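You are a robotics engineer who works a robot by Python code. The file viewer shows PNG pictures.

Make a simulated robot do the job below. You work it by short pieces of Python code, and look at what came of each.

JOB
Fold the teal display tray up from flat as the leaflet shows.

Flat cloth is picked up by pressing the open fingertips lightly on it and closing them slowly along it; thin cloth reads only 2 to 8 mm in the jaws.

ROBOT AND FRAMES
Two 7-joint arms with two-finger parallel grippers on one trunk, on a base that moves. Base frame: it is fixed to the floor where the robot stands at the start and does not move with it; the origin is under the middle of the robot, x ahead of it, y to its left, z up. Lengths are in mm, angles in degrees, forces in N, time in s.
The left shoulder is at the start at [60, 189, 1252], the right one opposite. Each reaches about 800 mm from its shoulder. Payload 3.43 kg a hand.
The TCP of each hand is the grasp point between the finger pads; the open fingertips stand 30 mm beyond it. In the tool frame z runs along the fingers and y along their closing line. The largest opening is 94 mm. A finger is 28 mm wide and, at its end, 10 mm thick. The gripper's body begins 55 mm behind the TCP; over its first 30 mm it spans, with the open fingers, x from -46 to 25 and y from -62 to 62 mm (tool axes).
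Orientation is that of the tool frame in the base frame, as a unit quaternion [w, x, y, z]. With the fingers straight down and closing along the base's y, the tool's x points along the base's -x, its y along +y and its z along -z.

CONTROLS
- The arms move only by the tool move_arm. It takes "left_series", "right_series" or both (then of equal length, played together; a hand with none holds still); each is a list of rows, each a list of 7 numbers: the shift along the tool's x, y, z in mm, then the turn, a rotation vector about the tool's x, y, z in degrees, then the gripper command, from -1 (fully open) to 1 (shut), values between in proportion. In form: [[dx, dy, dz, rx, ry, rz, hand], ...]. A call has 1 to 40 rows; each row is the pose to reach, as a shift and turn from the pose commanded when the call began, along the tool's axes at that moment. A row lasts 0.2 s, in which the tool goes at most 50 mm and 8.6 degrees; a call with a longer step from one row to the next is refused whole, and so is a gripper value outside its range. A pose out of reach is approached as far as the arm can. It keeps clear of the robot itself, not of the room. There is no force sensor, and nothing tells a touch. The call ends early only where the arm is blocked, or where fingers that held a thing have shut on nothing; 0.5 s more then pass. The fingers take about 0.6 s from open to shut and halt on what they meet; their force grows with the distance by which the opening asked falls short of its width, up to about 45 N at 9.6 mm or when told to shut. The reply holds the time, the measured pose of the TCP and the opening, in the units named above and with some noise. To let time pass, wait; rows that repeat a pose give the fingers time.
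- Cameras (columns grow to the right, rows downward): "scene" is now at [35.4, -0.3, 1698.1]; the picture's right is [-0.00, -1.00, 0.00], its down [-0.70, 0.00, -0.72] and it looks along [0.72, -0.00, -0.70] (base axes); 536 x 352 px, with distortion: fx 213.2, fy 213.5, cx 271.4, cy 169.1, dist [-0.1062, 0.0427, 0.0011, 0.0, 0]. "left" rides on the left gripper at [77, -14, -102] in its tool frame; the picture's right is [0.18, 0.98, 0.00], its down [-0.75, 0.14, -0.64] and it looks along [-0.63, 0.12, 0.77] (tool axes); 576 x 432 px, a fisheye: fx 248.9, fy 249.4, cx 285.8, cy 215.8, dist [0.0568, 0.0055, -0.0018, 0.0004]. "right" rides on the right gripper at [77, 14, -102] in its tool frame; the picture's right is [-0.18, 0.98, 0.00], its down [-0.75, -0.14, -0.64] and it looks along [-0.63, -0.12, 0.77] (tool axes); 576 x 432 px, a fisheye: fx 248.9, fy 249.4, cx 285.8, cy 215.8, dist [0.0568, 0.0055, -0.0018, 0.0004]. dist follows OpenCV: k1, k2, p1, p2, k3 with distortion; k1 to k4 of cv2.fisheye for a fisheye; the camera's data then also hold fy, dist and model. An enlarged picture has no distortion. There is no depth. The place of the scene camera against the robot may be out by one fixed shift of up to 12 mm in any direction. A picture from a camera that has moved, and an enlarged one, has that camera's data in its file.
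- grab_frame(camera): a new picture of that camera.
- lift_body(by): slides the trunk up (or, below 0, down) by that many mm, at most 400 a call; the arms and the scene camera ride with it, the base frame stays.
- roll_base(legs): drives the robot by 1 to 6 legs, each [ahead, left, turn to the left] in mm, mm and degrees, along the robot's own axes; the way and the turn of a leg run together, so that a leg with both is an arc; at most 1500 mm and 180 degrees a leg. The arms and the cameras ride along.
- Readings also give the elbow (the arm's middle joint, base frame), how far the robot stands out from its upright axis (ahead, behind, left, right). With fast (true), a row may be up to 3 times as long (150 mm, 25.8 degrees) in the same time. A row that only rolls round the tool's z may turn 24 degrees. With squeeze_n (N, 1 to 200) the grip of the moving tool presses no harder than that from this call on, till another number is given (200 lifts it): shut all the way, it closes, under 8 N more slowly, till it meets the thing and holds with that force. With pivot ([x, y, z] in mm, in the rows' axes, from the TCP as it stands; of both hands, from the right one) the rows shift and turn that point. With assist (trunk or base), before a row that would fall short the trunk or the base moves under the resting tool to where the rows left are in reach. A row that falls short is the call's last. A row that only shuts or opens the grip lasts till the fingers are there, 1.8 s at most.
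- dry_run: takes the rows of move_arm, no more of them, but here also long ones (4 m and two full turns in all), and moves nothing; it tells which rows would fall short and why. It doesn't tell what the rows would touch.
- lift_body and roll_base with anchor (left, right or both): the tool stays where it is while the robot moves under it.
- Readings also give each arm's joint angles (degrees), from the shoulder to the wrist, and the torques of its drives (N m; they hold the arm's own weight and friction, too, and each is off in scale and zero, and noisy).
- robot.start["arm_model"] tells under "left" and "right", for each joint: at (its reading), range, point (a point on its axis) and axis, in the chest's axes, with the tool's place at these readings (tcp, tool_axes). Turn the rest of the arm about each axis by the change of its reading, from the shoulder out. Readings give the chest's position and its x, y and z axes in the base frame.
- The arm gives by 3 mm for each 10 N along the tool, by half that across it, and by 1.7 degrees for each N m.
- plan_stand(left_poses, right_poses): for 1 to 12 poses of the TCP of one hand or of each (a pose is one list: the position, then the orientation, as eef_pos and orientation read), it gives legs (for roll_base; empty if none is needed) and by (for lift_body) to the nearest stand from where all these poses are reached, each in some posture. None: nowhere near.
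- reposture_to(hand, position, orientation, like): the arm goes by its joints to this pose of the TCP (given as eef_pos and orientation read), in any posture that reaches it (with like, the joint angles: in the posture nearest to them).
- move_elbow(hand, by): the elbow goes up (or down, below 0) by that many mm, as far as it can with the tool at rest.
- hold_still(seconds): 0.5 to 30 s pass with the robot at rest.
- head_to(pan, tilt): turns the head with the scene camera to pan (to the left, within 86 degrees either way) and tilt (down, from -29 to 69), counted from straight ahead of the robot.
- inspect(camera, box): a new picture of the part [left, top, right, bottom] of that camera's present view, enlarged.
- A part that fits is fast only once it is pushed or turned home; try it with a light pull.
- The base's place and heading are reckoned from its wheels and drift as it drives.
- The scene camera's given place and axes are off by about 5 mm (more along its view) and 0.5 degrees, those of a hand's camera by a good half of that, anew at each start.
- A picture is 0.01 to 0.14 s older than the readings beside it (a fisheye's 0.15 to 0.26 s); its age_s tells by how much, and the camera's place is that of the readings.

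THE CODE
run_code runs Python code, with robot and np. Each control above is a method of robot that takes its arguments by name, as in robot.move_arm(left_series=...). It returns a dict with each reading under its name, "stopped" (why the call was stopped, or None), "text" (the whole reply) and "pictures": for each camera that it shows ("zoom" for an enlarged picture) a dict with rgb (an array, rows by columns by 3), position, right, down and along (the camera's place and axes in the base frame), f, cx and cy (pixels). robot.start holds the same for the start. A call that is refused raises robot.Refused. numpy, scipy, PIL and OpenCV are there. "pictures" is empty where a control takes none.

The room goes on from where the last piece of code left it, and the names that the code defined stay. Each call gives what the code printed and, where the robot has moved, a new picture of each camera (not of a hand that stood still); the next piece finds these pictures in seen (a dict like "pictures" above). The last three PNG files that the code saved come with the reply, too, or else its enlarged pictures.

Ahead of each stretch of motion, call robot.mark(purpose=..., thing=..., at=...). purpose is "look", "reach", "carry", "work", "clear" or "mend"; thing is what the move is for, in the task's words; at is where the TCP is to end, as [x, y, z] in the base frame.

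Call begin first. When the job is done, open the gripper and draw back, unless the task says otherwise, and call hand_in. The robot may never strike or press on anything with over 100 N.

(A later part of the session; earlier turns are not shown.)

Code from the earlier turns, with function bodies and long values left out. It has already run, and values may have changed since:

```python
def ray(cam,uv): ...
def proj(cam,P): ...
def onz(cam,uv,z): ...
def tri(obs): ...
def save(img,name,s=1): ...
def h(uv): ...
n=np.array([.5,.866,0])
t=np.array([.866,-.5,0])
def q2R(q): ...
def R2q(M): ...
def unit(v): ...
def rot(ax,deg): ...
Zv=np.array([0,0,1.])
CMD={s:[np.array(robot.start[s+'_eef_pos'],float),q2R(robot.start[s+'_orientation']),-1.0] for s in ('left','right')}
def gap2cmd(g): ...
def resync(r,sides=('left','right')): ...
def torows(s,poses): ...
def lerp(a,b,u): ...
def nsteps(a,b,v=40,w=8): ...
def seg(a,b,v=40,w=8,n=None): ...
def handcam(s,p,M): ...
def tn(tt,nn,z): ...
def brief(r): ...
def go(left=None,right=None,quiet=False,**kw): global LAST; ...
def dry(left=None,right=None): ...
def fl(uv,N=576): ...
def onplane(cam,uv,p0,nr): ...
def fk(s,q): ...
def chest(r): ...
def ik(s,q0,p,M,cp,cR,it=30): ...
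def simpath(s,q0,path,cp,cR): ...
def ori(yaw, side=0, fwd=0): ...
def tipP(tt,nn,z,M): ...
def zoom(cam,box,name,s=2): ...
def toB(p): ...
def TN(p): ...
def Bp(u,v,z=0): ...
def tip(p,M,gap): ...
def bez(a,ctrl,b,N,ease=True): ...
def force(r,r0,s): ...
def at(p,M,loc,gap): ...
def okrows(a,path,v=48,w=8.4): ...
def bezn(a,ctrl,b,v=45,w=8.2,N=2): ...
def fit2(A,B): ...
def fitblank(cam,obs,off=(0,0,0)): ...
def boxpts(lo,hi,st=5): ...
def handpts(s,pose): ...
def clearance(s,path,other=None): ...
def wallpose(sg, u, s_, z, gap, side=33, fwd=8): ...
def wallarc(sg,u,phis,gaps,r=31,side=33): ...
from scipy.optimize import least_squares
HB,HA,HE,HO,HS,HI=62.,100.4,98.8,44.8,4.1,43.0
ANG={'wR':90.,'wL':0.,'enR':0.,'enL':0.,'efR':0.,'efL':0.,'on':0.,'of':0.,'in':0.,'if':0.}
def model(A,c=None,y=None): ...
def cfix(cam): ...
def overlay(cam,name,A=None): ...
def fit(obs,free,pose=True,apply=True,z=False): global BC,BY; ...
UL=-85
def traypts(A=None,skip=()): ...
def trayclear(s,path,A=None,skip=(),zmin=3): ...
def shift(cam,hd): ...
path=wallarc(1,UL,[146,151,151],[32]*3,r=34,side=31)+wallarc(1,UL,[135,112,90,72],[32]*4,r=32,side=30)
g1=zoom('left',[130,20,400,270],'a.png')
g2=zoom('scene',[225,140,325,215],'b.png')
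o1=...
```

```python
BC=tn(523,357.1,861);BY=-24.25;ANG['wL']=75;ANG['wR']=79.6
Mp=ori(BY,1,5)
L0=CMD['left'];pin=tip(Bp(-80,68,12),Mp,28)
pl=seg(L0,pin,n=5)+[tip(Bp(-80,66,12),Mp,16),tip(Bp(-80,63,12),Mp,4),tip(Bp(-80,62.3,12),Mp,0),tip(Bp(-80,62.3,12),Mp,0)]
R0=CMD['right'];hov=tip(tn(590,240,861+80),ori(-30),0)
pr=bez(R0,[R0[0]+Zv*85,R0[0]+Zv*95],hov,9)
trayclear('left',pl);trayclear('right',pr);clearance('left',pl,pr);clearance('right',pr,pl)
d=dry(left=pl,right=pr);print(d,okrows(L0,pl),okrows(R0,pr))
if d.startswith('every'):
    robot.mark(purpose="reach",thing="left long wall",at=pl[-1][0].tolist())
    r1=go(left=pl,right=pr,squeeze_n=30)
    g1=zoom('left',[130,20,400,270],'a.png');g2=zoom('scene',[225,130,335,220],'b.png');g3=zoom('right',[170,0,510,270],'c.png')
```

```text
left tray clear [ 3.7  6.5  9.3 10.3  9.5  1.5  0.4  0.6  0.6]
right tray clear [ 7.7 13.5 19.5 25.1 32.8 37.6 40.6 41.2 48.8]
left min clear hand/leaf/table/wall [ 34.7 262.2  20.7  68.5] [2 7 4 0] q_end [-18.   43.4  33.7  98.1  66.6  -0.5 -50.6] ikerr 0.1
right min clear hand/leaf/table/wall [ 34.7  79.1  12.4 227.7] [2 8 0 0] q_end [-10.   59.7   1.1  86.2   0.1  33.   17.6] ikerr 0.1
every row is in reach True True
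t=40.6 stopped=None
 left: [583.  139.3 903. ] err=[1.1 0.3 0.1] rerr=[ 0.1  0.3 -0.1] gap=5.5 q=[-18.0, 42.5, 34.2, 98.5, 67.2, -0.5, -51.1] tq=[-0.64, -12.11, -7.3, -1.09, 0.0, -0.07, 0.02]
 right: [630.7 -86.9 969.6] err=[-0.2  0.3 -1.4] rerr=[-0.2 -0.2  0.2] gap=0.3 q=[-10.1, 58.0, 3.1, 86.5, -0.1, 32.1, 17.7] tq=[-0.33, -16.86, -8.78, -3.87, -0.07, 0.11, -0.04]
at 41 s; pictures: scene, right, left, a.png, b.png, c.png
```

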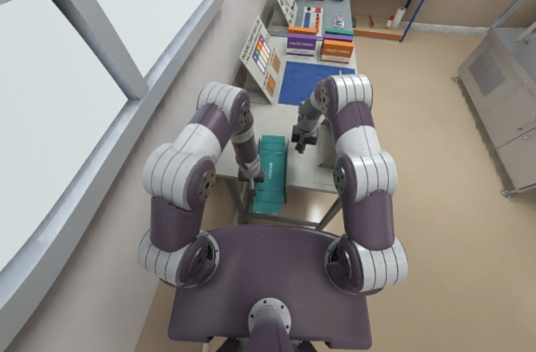

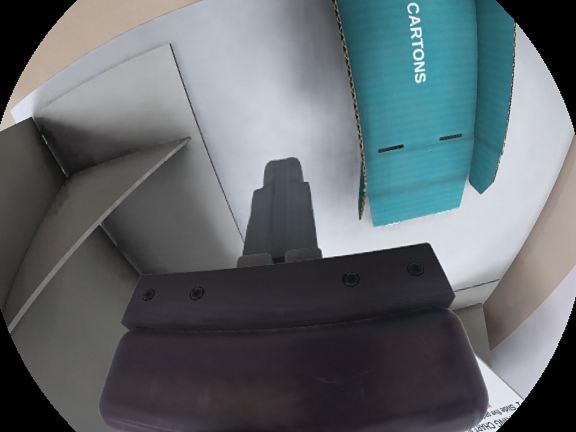

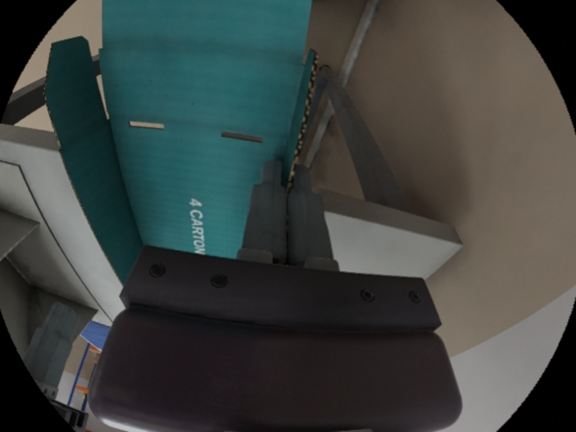

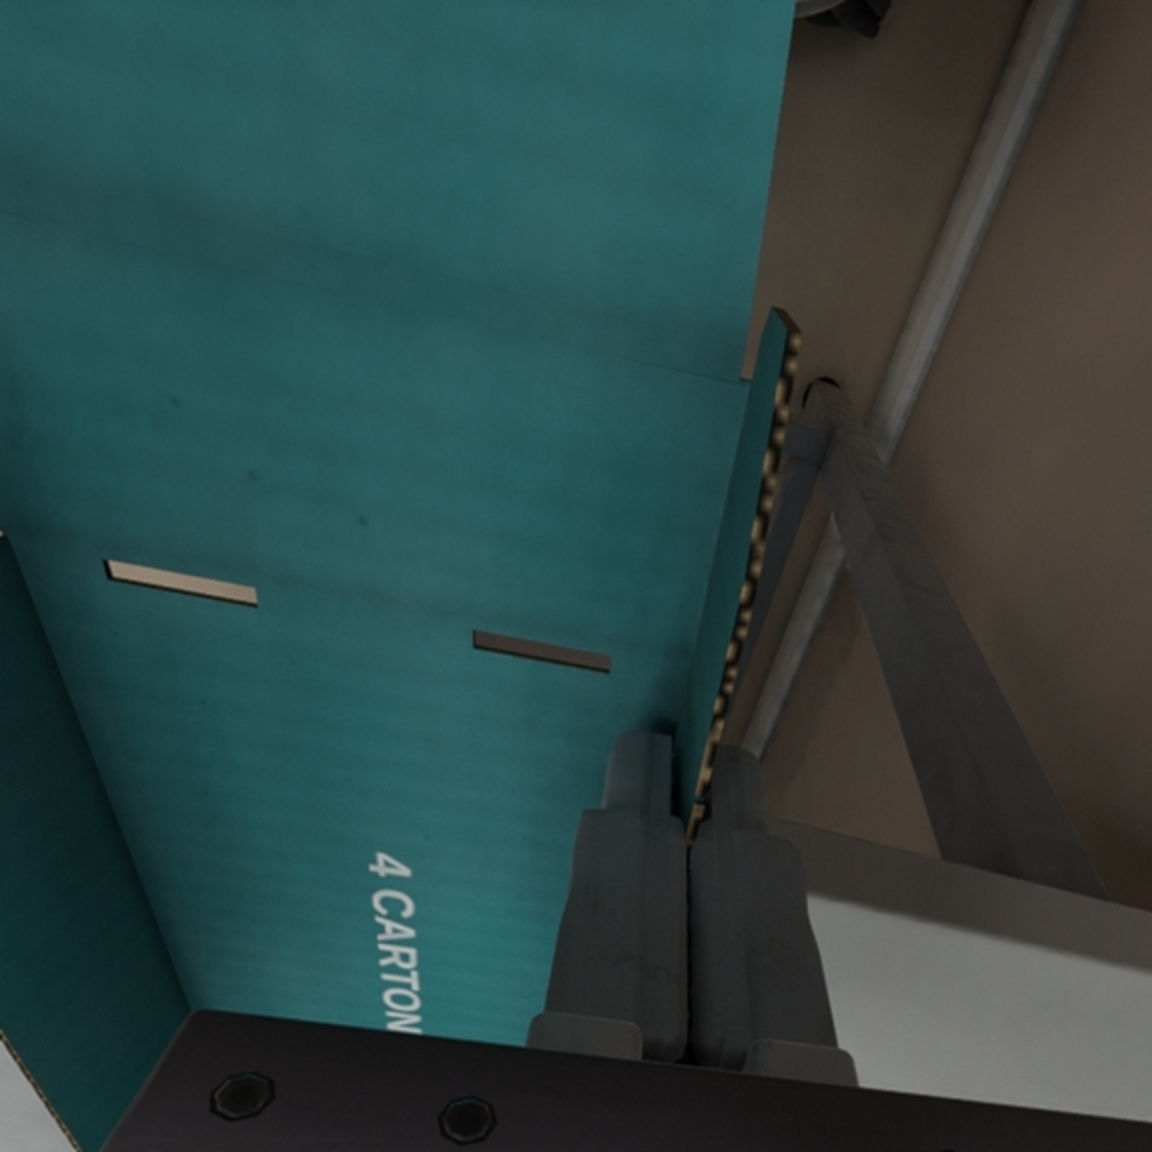

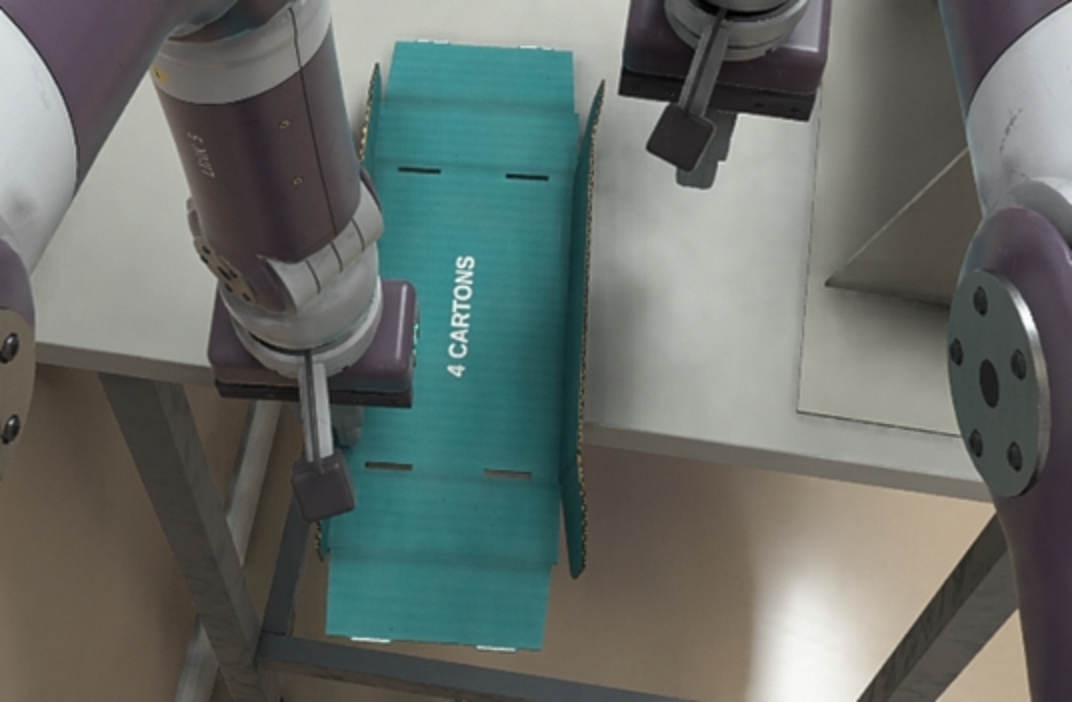

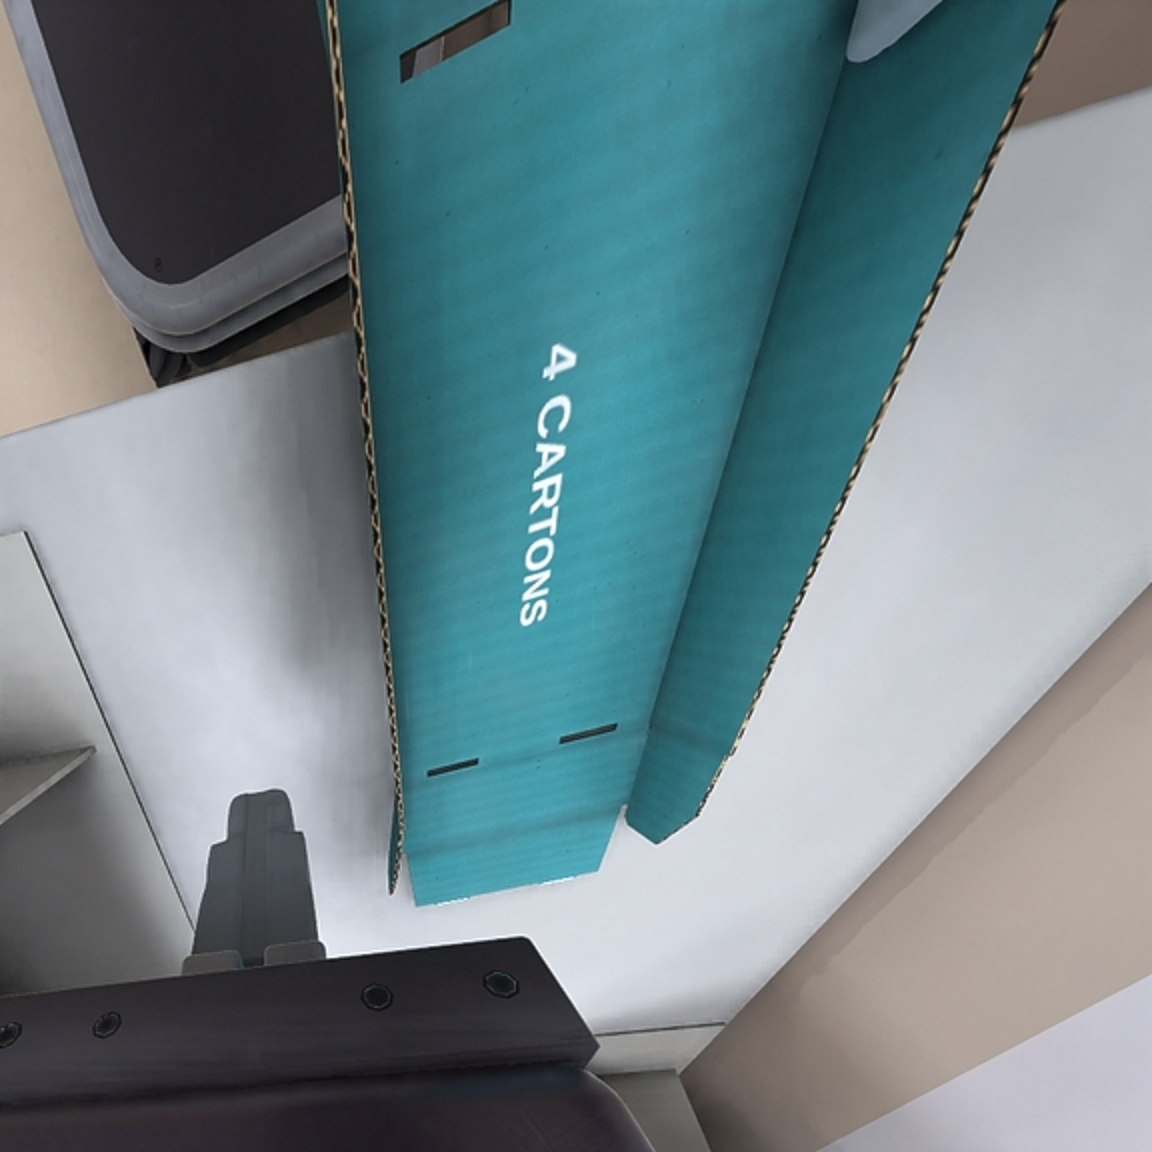

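```python
def fit6(obs,free):
    def un(x):
        A=dict(ANG);A.update(zip(free,x[6:]));P,_=model(A,np.zeros(3),0)
        Rm=rot(Zv,BY+x[3])@rot([0,1,0],x[4])@rot([1,0,0],x[5])
        return {k:BC+x[:3]+Rm@v for k,v in P.items()},A
    def res(x):
        P,_=un(x);out=[]
        for cam,o in obs:
            for k,uv in o.items():
                o_,d_=ray(cfix(cam),h(uv));e=P[k]-o_;out+=list(e-d_*(e@d_))
        return np.r_[out,x[:6]*.02]
    sol=least_squares(res,np.r_[np.zeros(6),[ANG[k] for k in free]]);x=sol.x
    print('centre',TN(BC+x[:3]),'yaw %.1f pitch %.1f roll %.1f'%(BY+x[3],x[4],x[5]),{k:round(float(v),1) for k,v in zip(free,x[6:])},'res',np.linalg.norm(sol.fun[:-6].reshape(-1,3),axis=1));return x
oL={'nRs1':(102,558),'nRs2':(256,588),'nRs3':(258,608),'nRs4':(108,579),'nLs2':(473,630),'nLs1':(611,656),'nLs4':(610,673),'nLs3':(473,649),'nLi0':(741,379),'nLe2':(795,334),'nLe3':(778,308),'nLw':(699,805)}
oR={'nRs2':(512,0),'nRs1':(400,55),'nRs4':(400,84),'nRs3':(510,25),'fRs1':(428,777),'fRs2':(479,766),'fLs2':(560,744),'fLs1':(617,730),'fRi2':(415,906),'fLi2':(598,871),'fLw':(733,754),'fLe2':(657,843)}
oS={'nLs4':(365,461),'nLs3':(412,464),'nRs3':(485,469),'nRs4':(532,472),'nLi2':(325,633),'nRi2':(541,648),'fLs1':(398,167),'fRs1':(548,175),'fLi2':(396,42),'fRi2':(572,52)}
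fit6([(g1,oL)],['wL']);fit6([(g1,oL),(g3,oR),(g2,oS)],['wL'])
r=robot.grab_frame(camera='left');print(r['text'])
g1=zoom('left',[230,120,350,270],'a.png')
```

```text
centre [524.4 357.4 861.7] yaw -24.1 pitch 0.1 roll 0.6 {'wL': 88.2} res [0.1 0.3 0.  0.2 0.1 0.1 0.2 0.1 0.1 0.3 0.2 0.1]
centre [523.1 357.9 864.2] yaw -24.2 pitch -0.5 roll 0.6 {'wL': 89.0} res [0.5 0.6 0.5 0.5 0.7 1.1 0.8 0.7 1.4 1.2 1.7 0.8 2.  1.6 1.2 1.2 1.  0.9
 0.7 0.5 0.5 0.4 1.3 0.3 1.5 1.4 1.6 1.4 1.  1.  1.4 0.3 1.4 0.5]
taken
at 41 s; pictures: a.png
```

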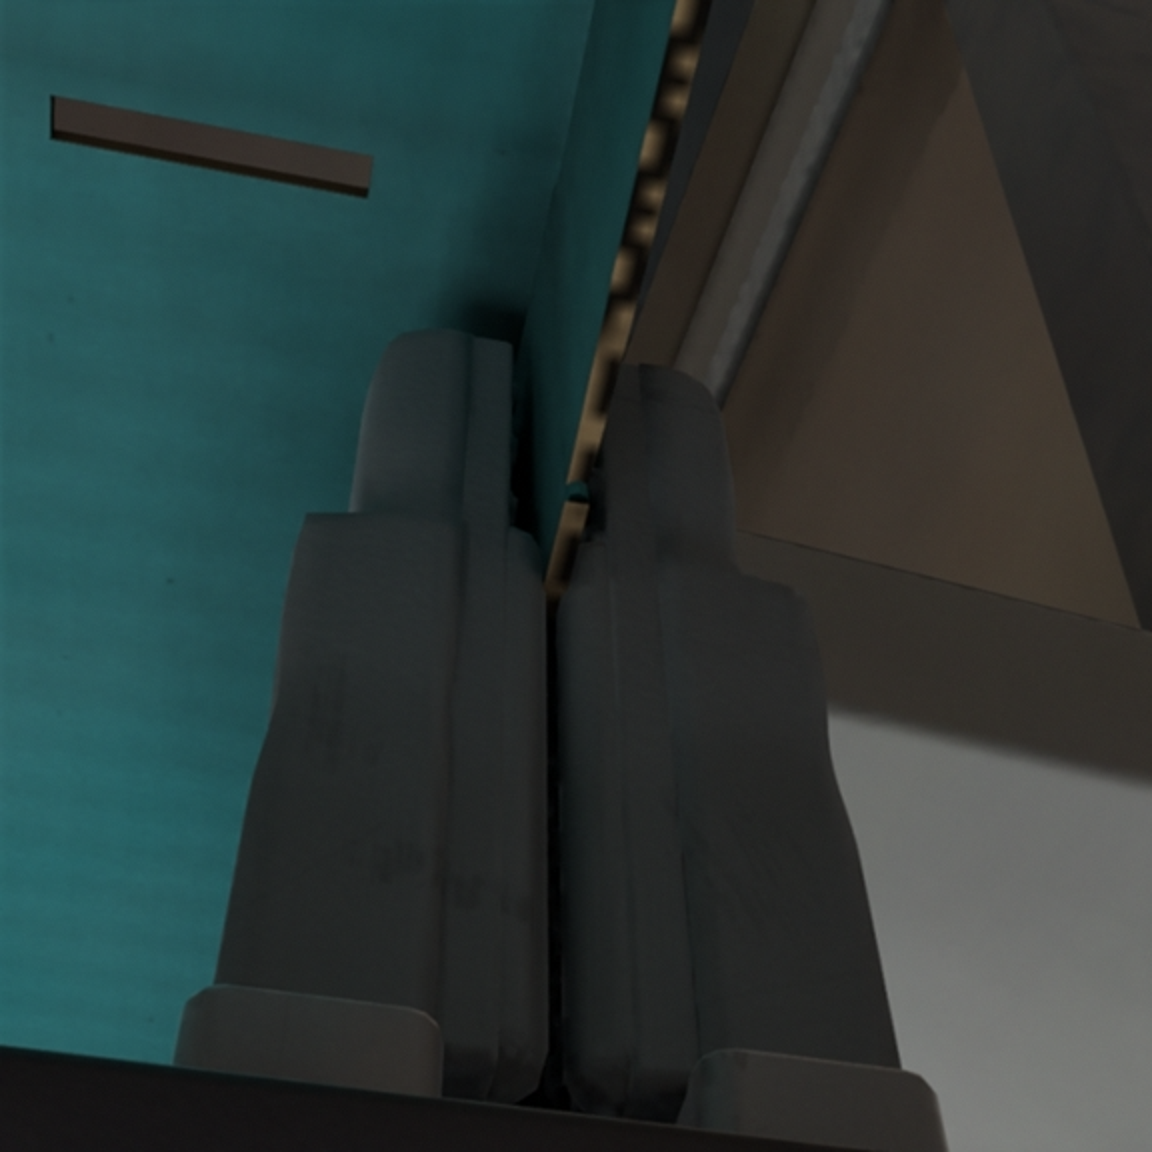

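```python
BC0=tn(523.6,357.5,861);BY0=-24.2;BC1=tn(499,373,861);BY1=-120.
L0=CMD['left'];rel=rot(Zv,BY0).T@(L0[0]-BC0);N=16;pl=[]
for i in range(N):
    x=(i+1)/N;u=0.5*x+0.5*(3*x*x-2*x**3)
    c=BC0+t*((BC1-BC0)@t)*u**2+n*((BC1-BC0)@n)*min(1,u*1.5);y=BY0+(BY1-BY0)*u
    dz=5*min(1,x*6,(1-x)*6)-1*x
    pl.append([c+rot(Zv,y)@rel+Zv*dz,rot(Zv,y-BY0)@L0[1],1.])
clearance('left',pl);d=dry(left=pl);print(d,okrows(L0,pl))
if d.startswith('every'):
    robot.mark(purpose="carry",thing="teal display tray",at=pl[-1][0].tolist())
    r1=go(left=pl);BC=BC1;BY=BY1;ANG['wL']=89
    g1=zoom('left',[130,20,400,270],'a.png');g2=zoom('scene',[210,130,330,220],'b.png');g3=zoom('right',[170,0,510,270],'c.png')
```

```text
left min clear hand/leaf/table/wall [111.1 266.7  11.1  38.6] [ 0  0 15 11] q_end [ -7.4  74.8  -8.   85.   10.2  29.5 -99.2] ikerr 0.2
every row is in reach True
t=44.5 stopped=None
 left: [714.5 114.7 904.9] err=[0.1 0.4 3. ] rerr=[ 0.4  0.1 -0. ] gap=5.5 q=[-7.5, 70.8, -1.2, 81.7, 9.5, 30.1, -98.5] tq=[-0.67, -13.98, -7.87, -3.13, 0.15, -0.51, -0.03]
 right: [630.4 -86.9 969.6] err=[-0.5  0.3 -1.4] rerr=[-0.2 -0.2  0.2] gap=0.3 q=[-10.1, 58.1, 3.0, 86.4, -0.1, 32.1, 17.7] tq=[-0.39, -17.66, -8.85, -3.98, 0.01, 0.03, -0.04]
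at 44 s; pictures: scene, left, a.png, b.png, c.png
```

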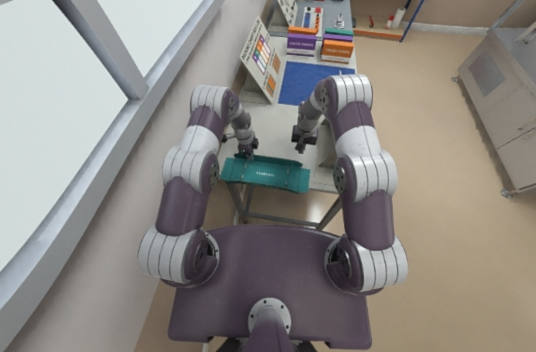

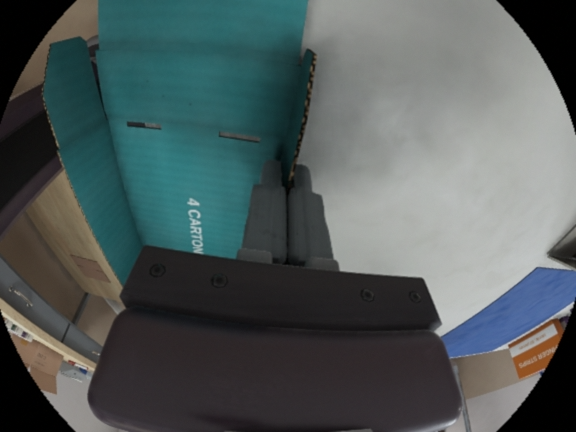

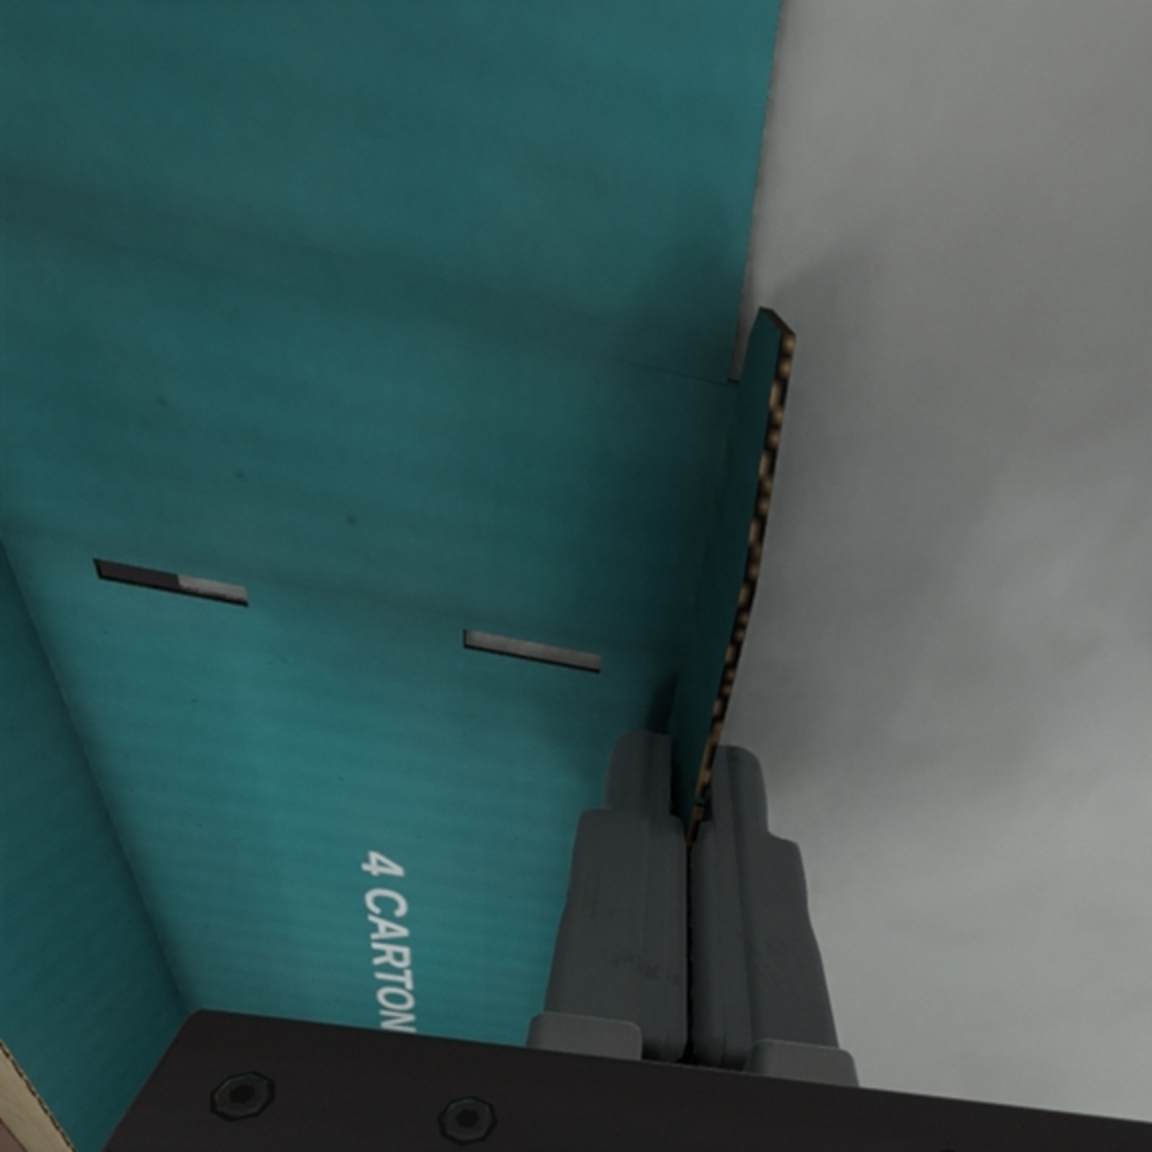

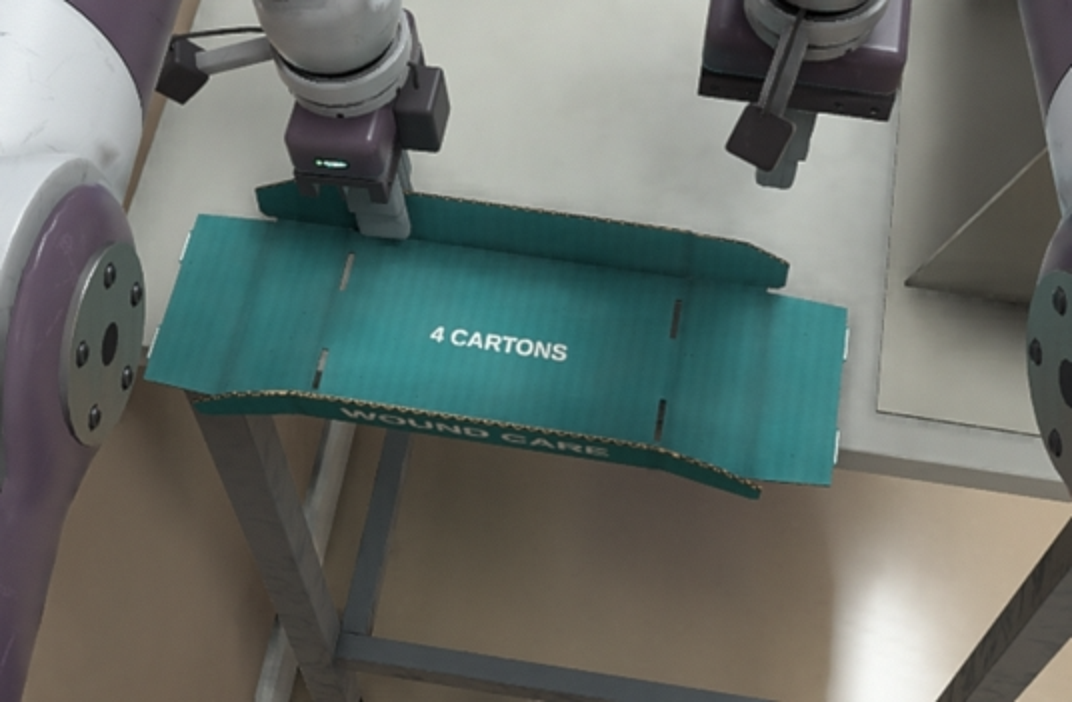

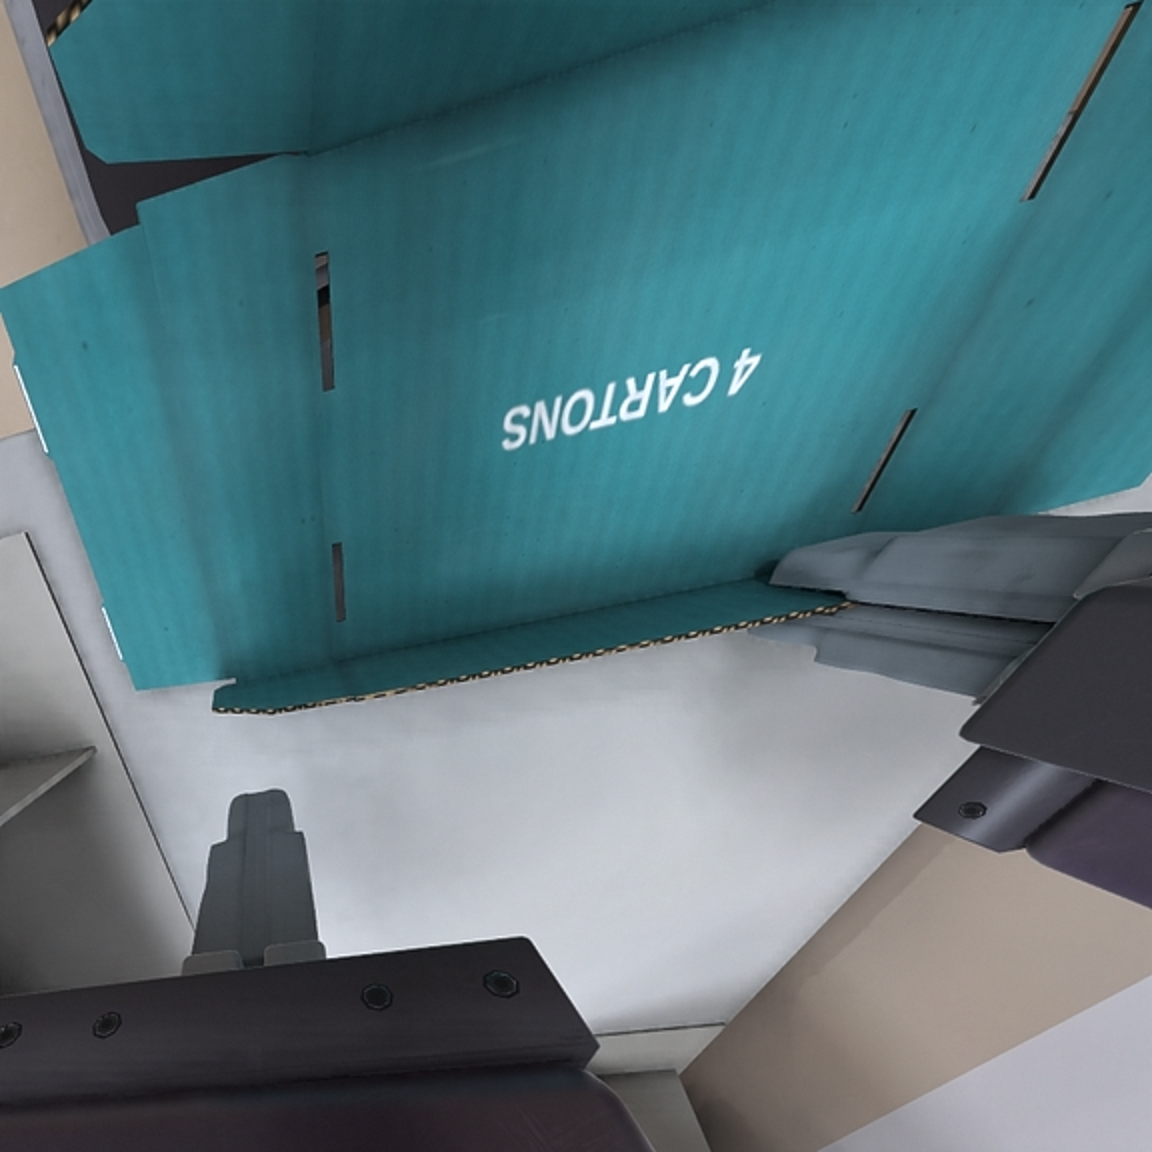

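```python
oR={'fRs1':(315,254),'fRs4':(329,251),'fRs2':(323,391),'fRs3':(335,388),'fLs2':(332,544),'fLs3':(342,542),'fLs1':(337,622),'fLs4':(345,620),'fRo1':(137,203),'fLi2':(135,690),'nRs3':(1021,202),'nRs2':(1033,198),'nLs3':(906,411),'nLs4':(852,513),'fR':(309,153),'fLw':(362,700),'fLe2':(213,710),'fRe4':(106,163)}
oS={'nLs1':(349,253),'nLs2':(340,291),'nRs2':(322,348),'nRs1':(312,388),'fLs1':(682,299),'fLs2':(677,338),'fRs2':(667,399),'nLi2':(198,214),'nRi2':(143,378),'fLi2':(847,309),'fRi2':(831,485),'fRe2':(760,486),'nRe2':(192,398)}
oL={'nRs1':(92,558),'nRs2':(246,588),'nRs3':(248,607),'nRs4':(98,578),'nLs2':(463,629),'nLs1':(601,655),'nLs4':(600,673),'nLs3':(463,648),'nLi0':(728,379),'nLe2':(790,335),'nLe3':(766,308),'nLw':(699,805)}
fit6([(g3,oR)],['wL','efL','efR']);fit6([(g1,oL)],['wL']);fit6([(g3,oR),(g2,oS),(g1,oL)],['wL','wR','efL','efR']);fit([(g2,oS)],['wR'],apply=False);fit([(g3,oR)],['wL','efL','efR'],apply=False)
```

```text
centre [500.2 378.8 863.6] yaw -120.2 pitch -0.9 roll 1.1 {'wL': 84.9, 'efL': 0.8, 'efR': -7.8} res [0.2 0.2 0.2 0.2 0.4 0.3 0.3 0.7 0.5 0.7 0.7 0.1 0.1 0.1 1.6 1.9 0.  0.6]
centre [495.8 371.7 862.6] yaw -119.9 pitch -0.1 roll 0.2 {'wL': 85.5} res [0.1 0.4 0.  0.2 0.1 0.2 0.1 0.  0.1 0.4 0.2 0.2]
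centre [498.8 376.5 866.1] yaw -119.6 pitch 0.6 roll 1.1 {'wL': 87.7, 'wR': 84.2, 'efL': -0.9, 'efR': -9.1} res [2.6 2.8 2.3 2.4 1.8 1.8 1.6 1.1 2.6 1.3 3.1 3.4 3.1 2.9 3.9 5.1 2.1 2.1
 2.4 2.5 0.7 0.3 0.8 0.3 0.9 1.9 1.  1.4 1.2 2.9 0.2 2.5 2.4 2.1 2.2 2.3
 3.  2.7 2.3 4.7 4.  5.1 1.2]
centre [500.9 377.4 861. ] yaw -119.86 {'wR': np.float64(82.6)} res [1.  1.4 0.5 0.2 0.5 0.8 0.2 0.6 1.1 0.3 0.3 1.3 0.4]
centre [500.  379.1 861. ] yaw -120.14 {'wL': np.float64(83.6), 'efL': np.float64(0.0), 'efR': np.float64(-9.0)} res [0.8 0.6 0.4 0.3 0.2 0.3 0.7 0.6 1.8 2.2 1.1 0.3 0.8 1.2 0.8 3.1 0.9 1.6]
at 44 s; pictures: none, as the robot has not moved
```

```python
ZB=862.;BC=tn(499.5,377,862.3);BY=-120.;ANG.update(wL=86,wR=80,efL=0,enL=0,efR=-9,enR=-9)
def earpose(eg,sg,phi,r=36,z=15,extra=0.,gap=0,Mh=None):
    Mh=ori(BY+90) if Mh is None else Mh
    a_=np.radians(ANG['wL' if sg>0 else 'wR']);w=np.array([0,sg*np.cos(a_),np.sin(a_)]);nin=np.array([0,-sg*np.sin(a_),np.cos(a_)])
    e_=np.radians(phi);ex=np.array([eg,0,0.]);d_=ex*np.cos(e_)+nin*np.sin(e_);m=ex*np.sin(e_)-nin*np.cos(e_)
    o=np.array([eg*HE,sg*HB,-.8]);c=o+d_*r+w*20;c[2]=z
    Ml=rot(Zv,BY).T@Mh
    cor=np.array([Ml@np.array([x,y,-zz]) for x in (-14,14) for y in (-10,10) for zz in (0,22)])
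    mh=unit([m[0],m[1],0]);k=(0.3+extra-((c+cor-o)@m).min())/(mh@m)
    return tip(Bp(*(c+mh*k)),Mh,gap)
R0=CMD['right'];e0=earpose(1,1,0,extra=8)
ap=bezn(R0,[e0[0]+Zv*40+t*4],e0,v=30)
sw=[earpose(1,1,f) for f in (8,28,48,68,88,106,122,134,141)]
print([toB(x[0]).round().tolist() for x in ap+sw]);clearance('right',ap+sw);trayclear('right',ap)
d=dry(right=ap+sw);print(d)
if d.startswith('every'):
    robot.mark(purpose="work",thing="far ear at the right end",at=sw[-1][0].tolist())
    r1=go(right=ap+sw);ANG['efL']=141
    g2=zoom('scene',[210,130,330,220],'b.png');g3=zoom('right',[150,0,450,270],'c.png');overlay(g3,'c.png')
```

```text
[[136.0, 90.0, 93.0], [135.0, 89.0, 67.0], [135.0, 87.0, 45.0], [137.0, 75.0, 45.0], [139.0, 63.0, 45.0], [136.0, 49.0, 45.0], [126.0, 36.0, 45.0], [111.0, 28.0, 45.0], [102.0, 25.0, 45.0], [94.0, 24.0, 45.0], [86.0, 25.0, 45.0], [82.0, 27.0, 45.0]]
right min clear hand/leaf/table/wall [ 70.8  66.4  17.8 276. ] [11  4  2 11] q_end [-19.7  62.1   7.8  89.2  -0.   20.9  27.4] ikerr 0.1
right tray clear [27.2 10.3  7.3]
every row is in reach
t=47.2 stopped=None
 left: [714.8 114.6 904.9] err=[0.4 0.3 3. ] rerr=[ 0.2  0.1 -0.1] gap=5.6 q=[-7.4, 70.9, -1.2, 81.7, 9.7, 30.1, -98.7] tq=[-0.68, -14.34, -7.56, -2.71, 0.03, -0.44, 0.03]
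 right: [604.3  -8.1 908.6] err=[ 0.9 -0.3  1.3] rerr=[-0.1  0.   0.2] gap=0.3 q=[-19.7, 60.9, 9.3, 89.1, -0.4, 20.7, 27.7] tq=[-0.34, -17.31, -8.43, -3.25, 0.15, -0.04, -0.08]
at 47 s; pictures: scene, right, b.png, c.png
```

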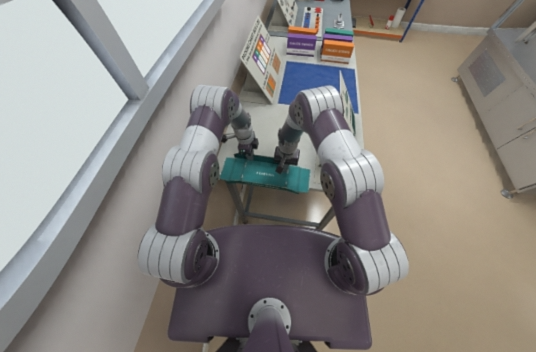

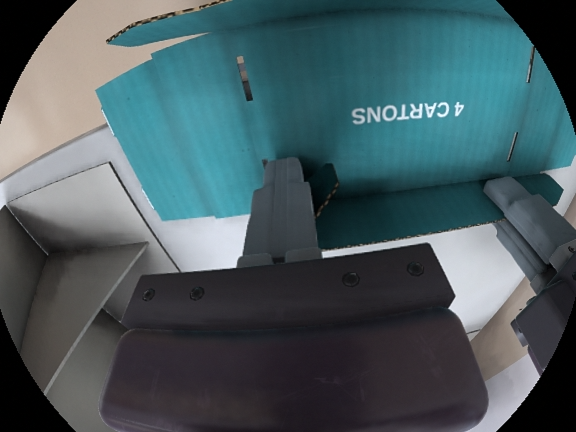

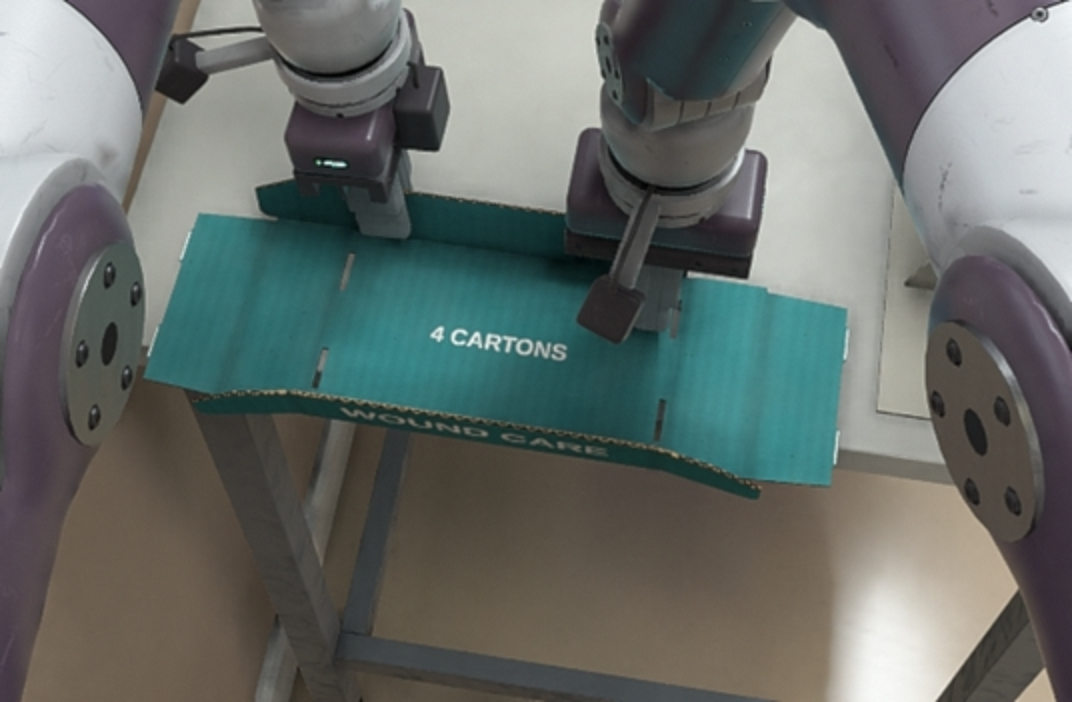

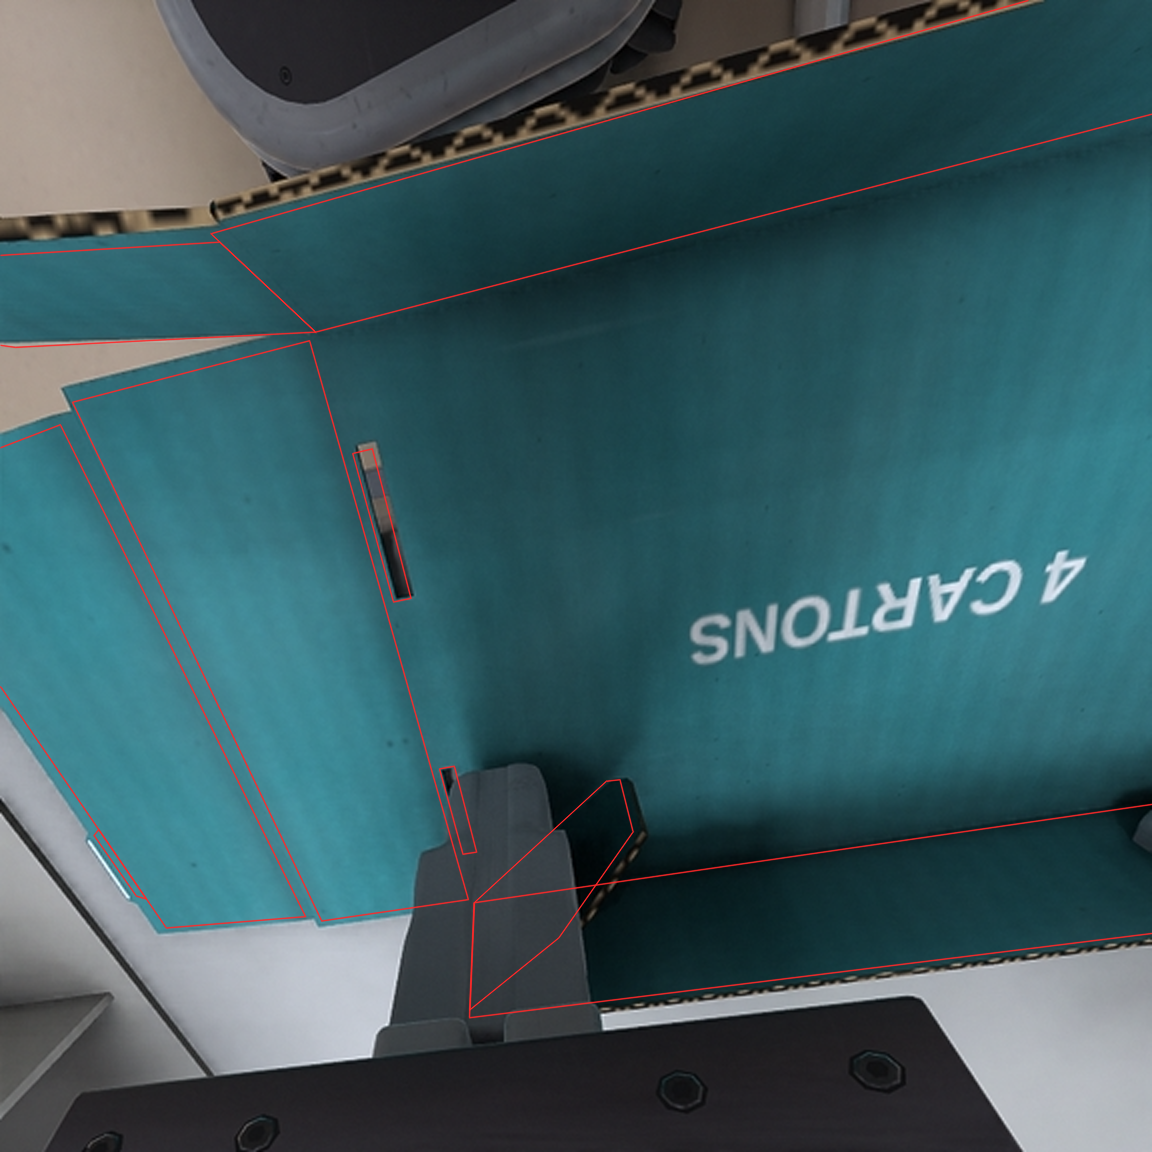

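```python
bk=[earpose(1,1,f) for f in (126,104,84)]
e0=earpose(1,-1,-9,extra=8)
hop=bez(bk[-1],[Bp(130,20,62),Bp(133,-40,105),Bp(134,-108,112)],e0,8)
path=bk+hop
A=dict(ANG);A['efL']=76
print([toB(x[0]).round().tolist() for x in path],okrows(CMD['right'],path));clearance('right',path);trayclear('right',path,A)
d=dry(right=path);print(d)
```

```text
[[91.0, 24.0, 45.0], [103.0, 25.0, 45.0], [114.0, 29.0, 45.0], [119.0, 24.0, 52.0], [124.0, 11.0, 63.0], [128.0, -12.0, 77.0], [131.0, -41.0, 88.0], [132.0, -69.0, 91.0], [132.0, -90.0, 82.0], [131.0, -98.0, 64.0], [130.0, -98.0, 45.0]] True
right min clear hand/leaf/table/wall [ 80.1  87.9  17.8 285.3] [0 5 0 0] q_end [-22.5  48.2  21.7 113.6  -0.   -3.5  30.2] ikerr 0.2
right tray clear [ 1.3  0.3  0.1  0.2  0.4  7.4 26.7 22.7 15.2  8.4  9.5]
every row is in reach
at 47 s; pictures: scene
```

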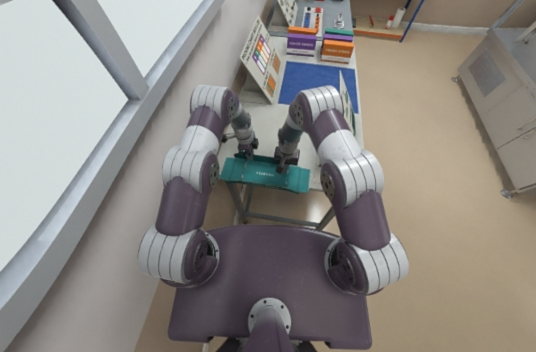

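```python
robot.mark(purpose="reach",thing="near ear at the right end",at=path[-1][0].tolist())
r1=go(right=path);ANG['efL']=76
g2=zoom('scene',[210,130,330,220],'b.png');g3=zoom('right',[150,60,450,270],'c.png');overlay(g3,'c.png')
```

```text
t=49.9 stopped=None
 left: [714.8 114.4 904.9] err=[0.4 0.1 3. ] rerr=[ 0.1  0.1 -0. ] gap=5.5 q=[-7.5, 70.4, 0.3, 80.7, 9.5, 30.1, -98.5] tq=[-0.53, -13.71, -7.04, -2.51, 0.19, -0.21, -0.02]
 right: [469.2  14.3 907.9] err=[-2.1  1.3  0.6] rerr=[-0.1  0.   0.2] gap=0.3 q=[-22.5, 48.8, 20.1, 115.4, 1.1, -4.3, 29.0] tq=[-0.08, -13.69, -6.01, -0.37, -0.08, -0.04, 0.0]
at 50 s; pictures: scene, right, b.png, c.png
```

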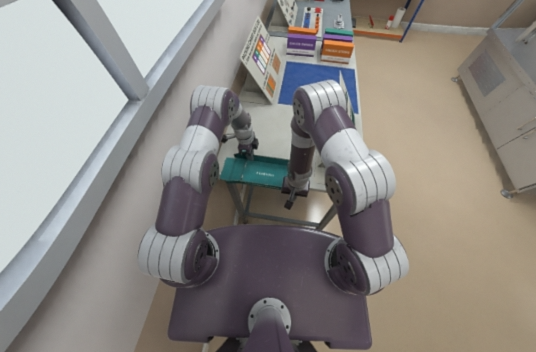

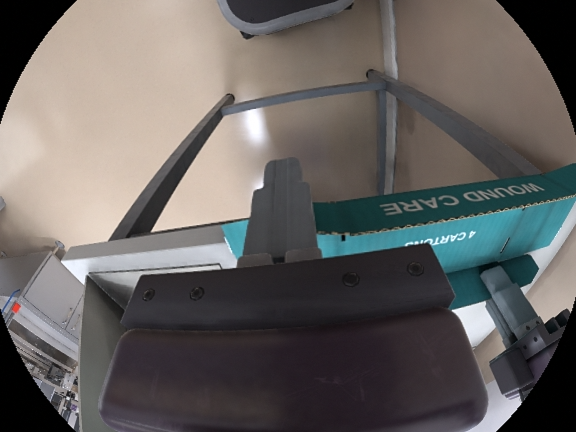

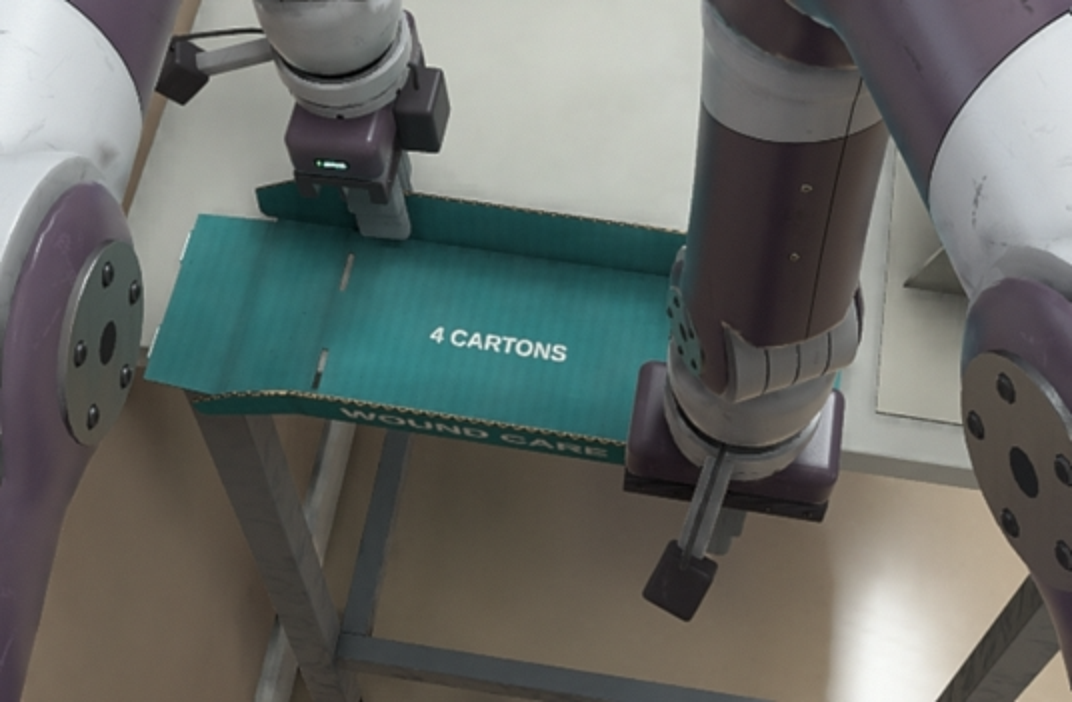

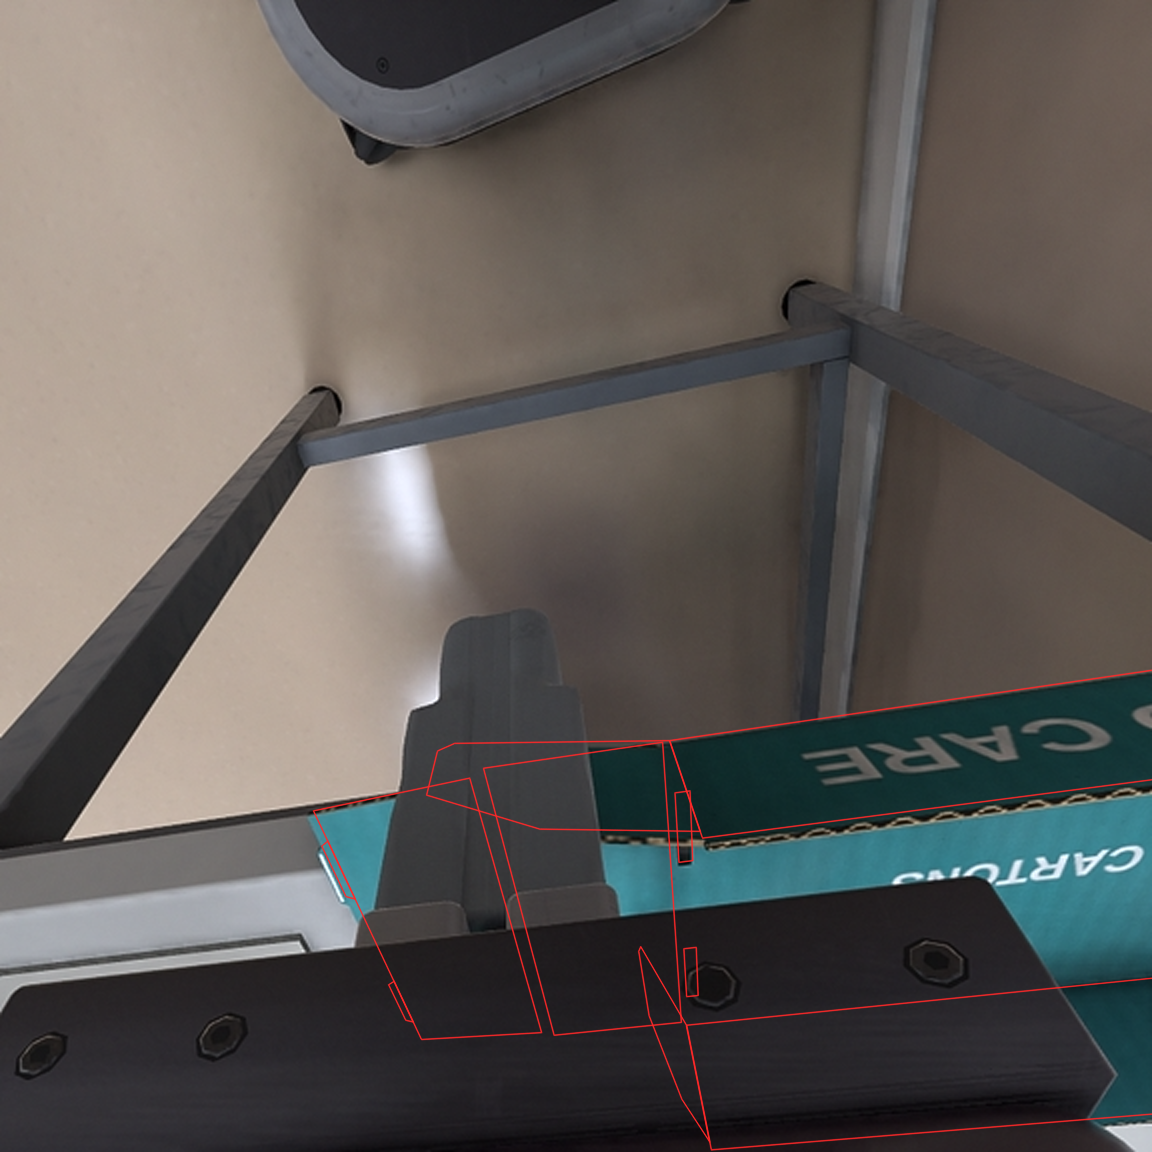

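```python
sw=[earpose(1,-1,f) for f in (2,24,46,68,88,106,122,134,141)]
clearance('right',sw);d=dry(right=sw);print(d)
if d.startswith('every'):
    robot.mark(purpose="work",thing="near ear at the right end",at=sw[-1][0].tolist())
    r1=go(right=sw);ANG['efR']=141
    g2=zoom('scene',[210,130,330,220],'b.png');g3=zoom('right',[150,40,450,270],'c.png');overlay(g3,'c.png')
```

```text
right min clear hand/leaf/table/wall [ 85.6  87.   17.8 276.6] [8 2 3 8] q_end [-23.5  56.5  12.1  99.8  -0.   11.5  31.2] ikerr 0.1
every row is in reach
t=52.1 stopped=None
 left: [714.8 114.5 904.9] err=[0.4 0.2 3. ] rerr=[ 0.1 -0.1 -0.2] gap=5.5 q=[-7.5, 70.4, 0.3, 80.7, 9.5, 30.0, -98.7] tq=[-0.45, -13.86, -7.12, -2.3, 0.0, -0.19, 0.07]
 right: [554.   18.7 907.4] err=[-0.8 -0.9  0.1] rerr=[-0.1  0.   0.2] gap=0.3 q=[-23.5, 55.7, 13.0, 99.8, -0.7, 11.4, 31.7] tq=[-0.3, -16.51, -6.87, -1.71, 0.07, -0.05, -0.05]
at 52 s; pictures: scene, right, b.png, c.png
```

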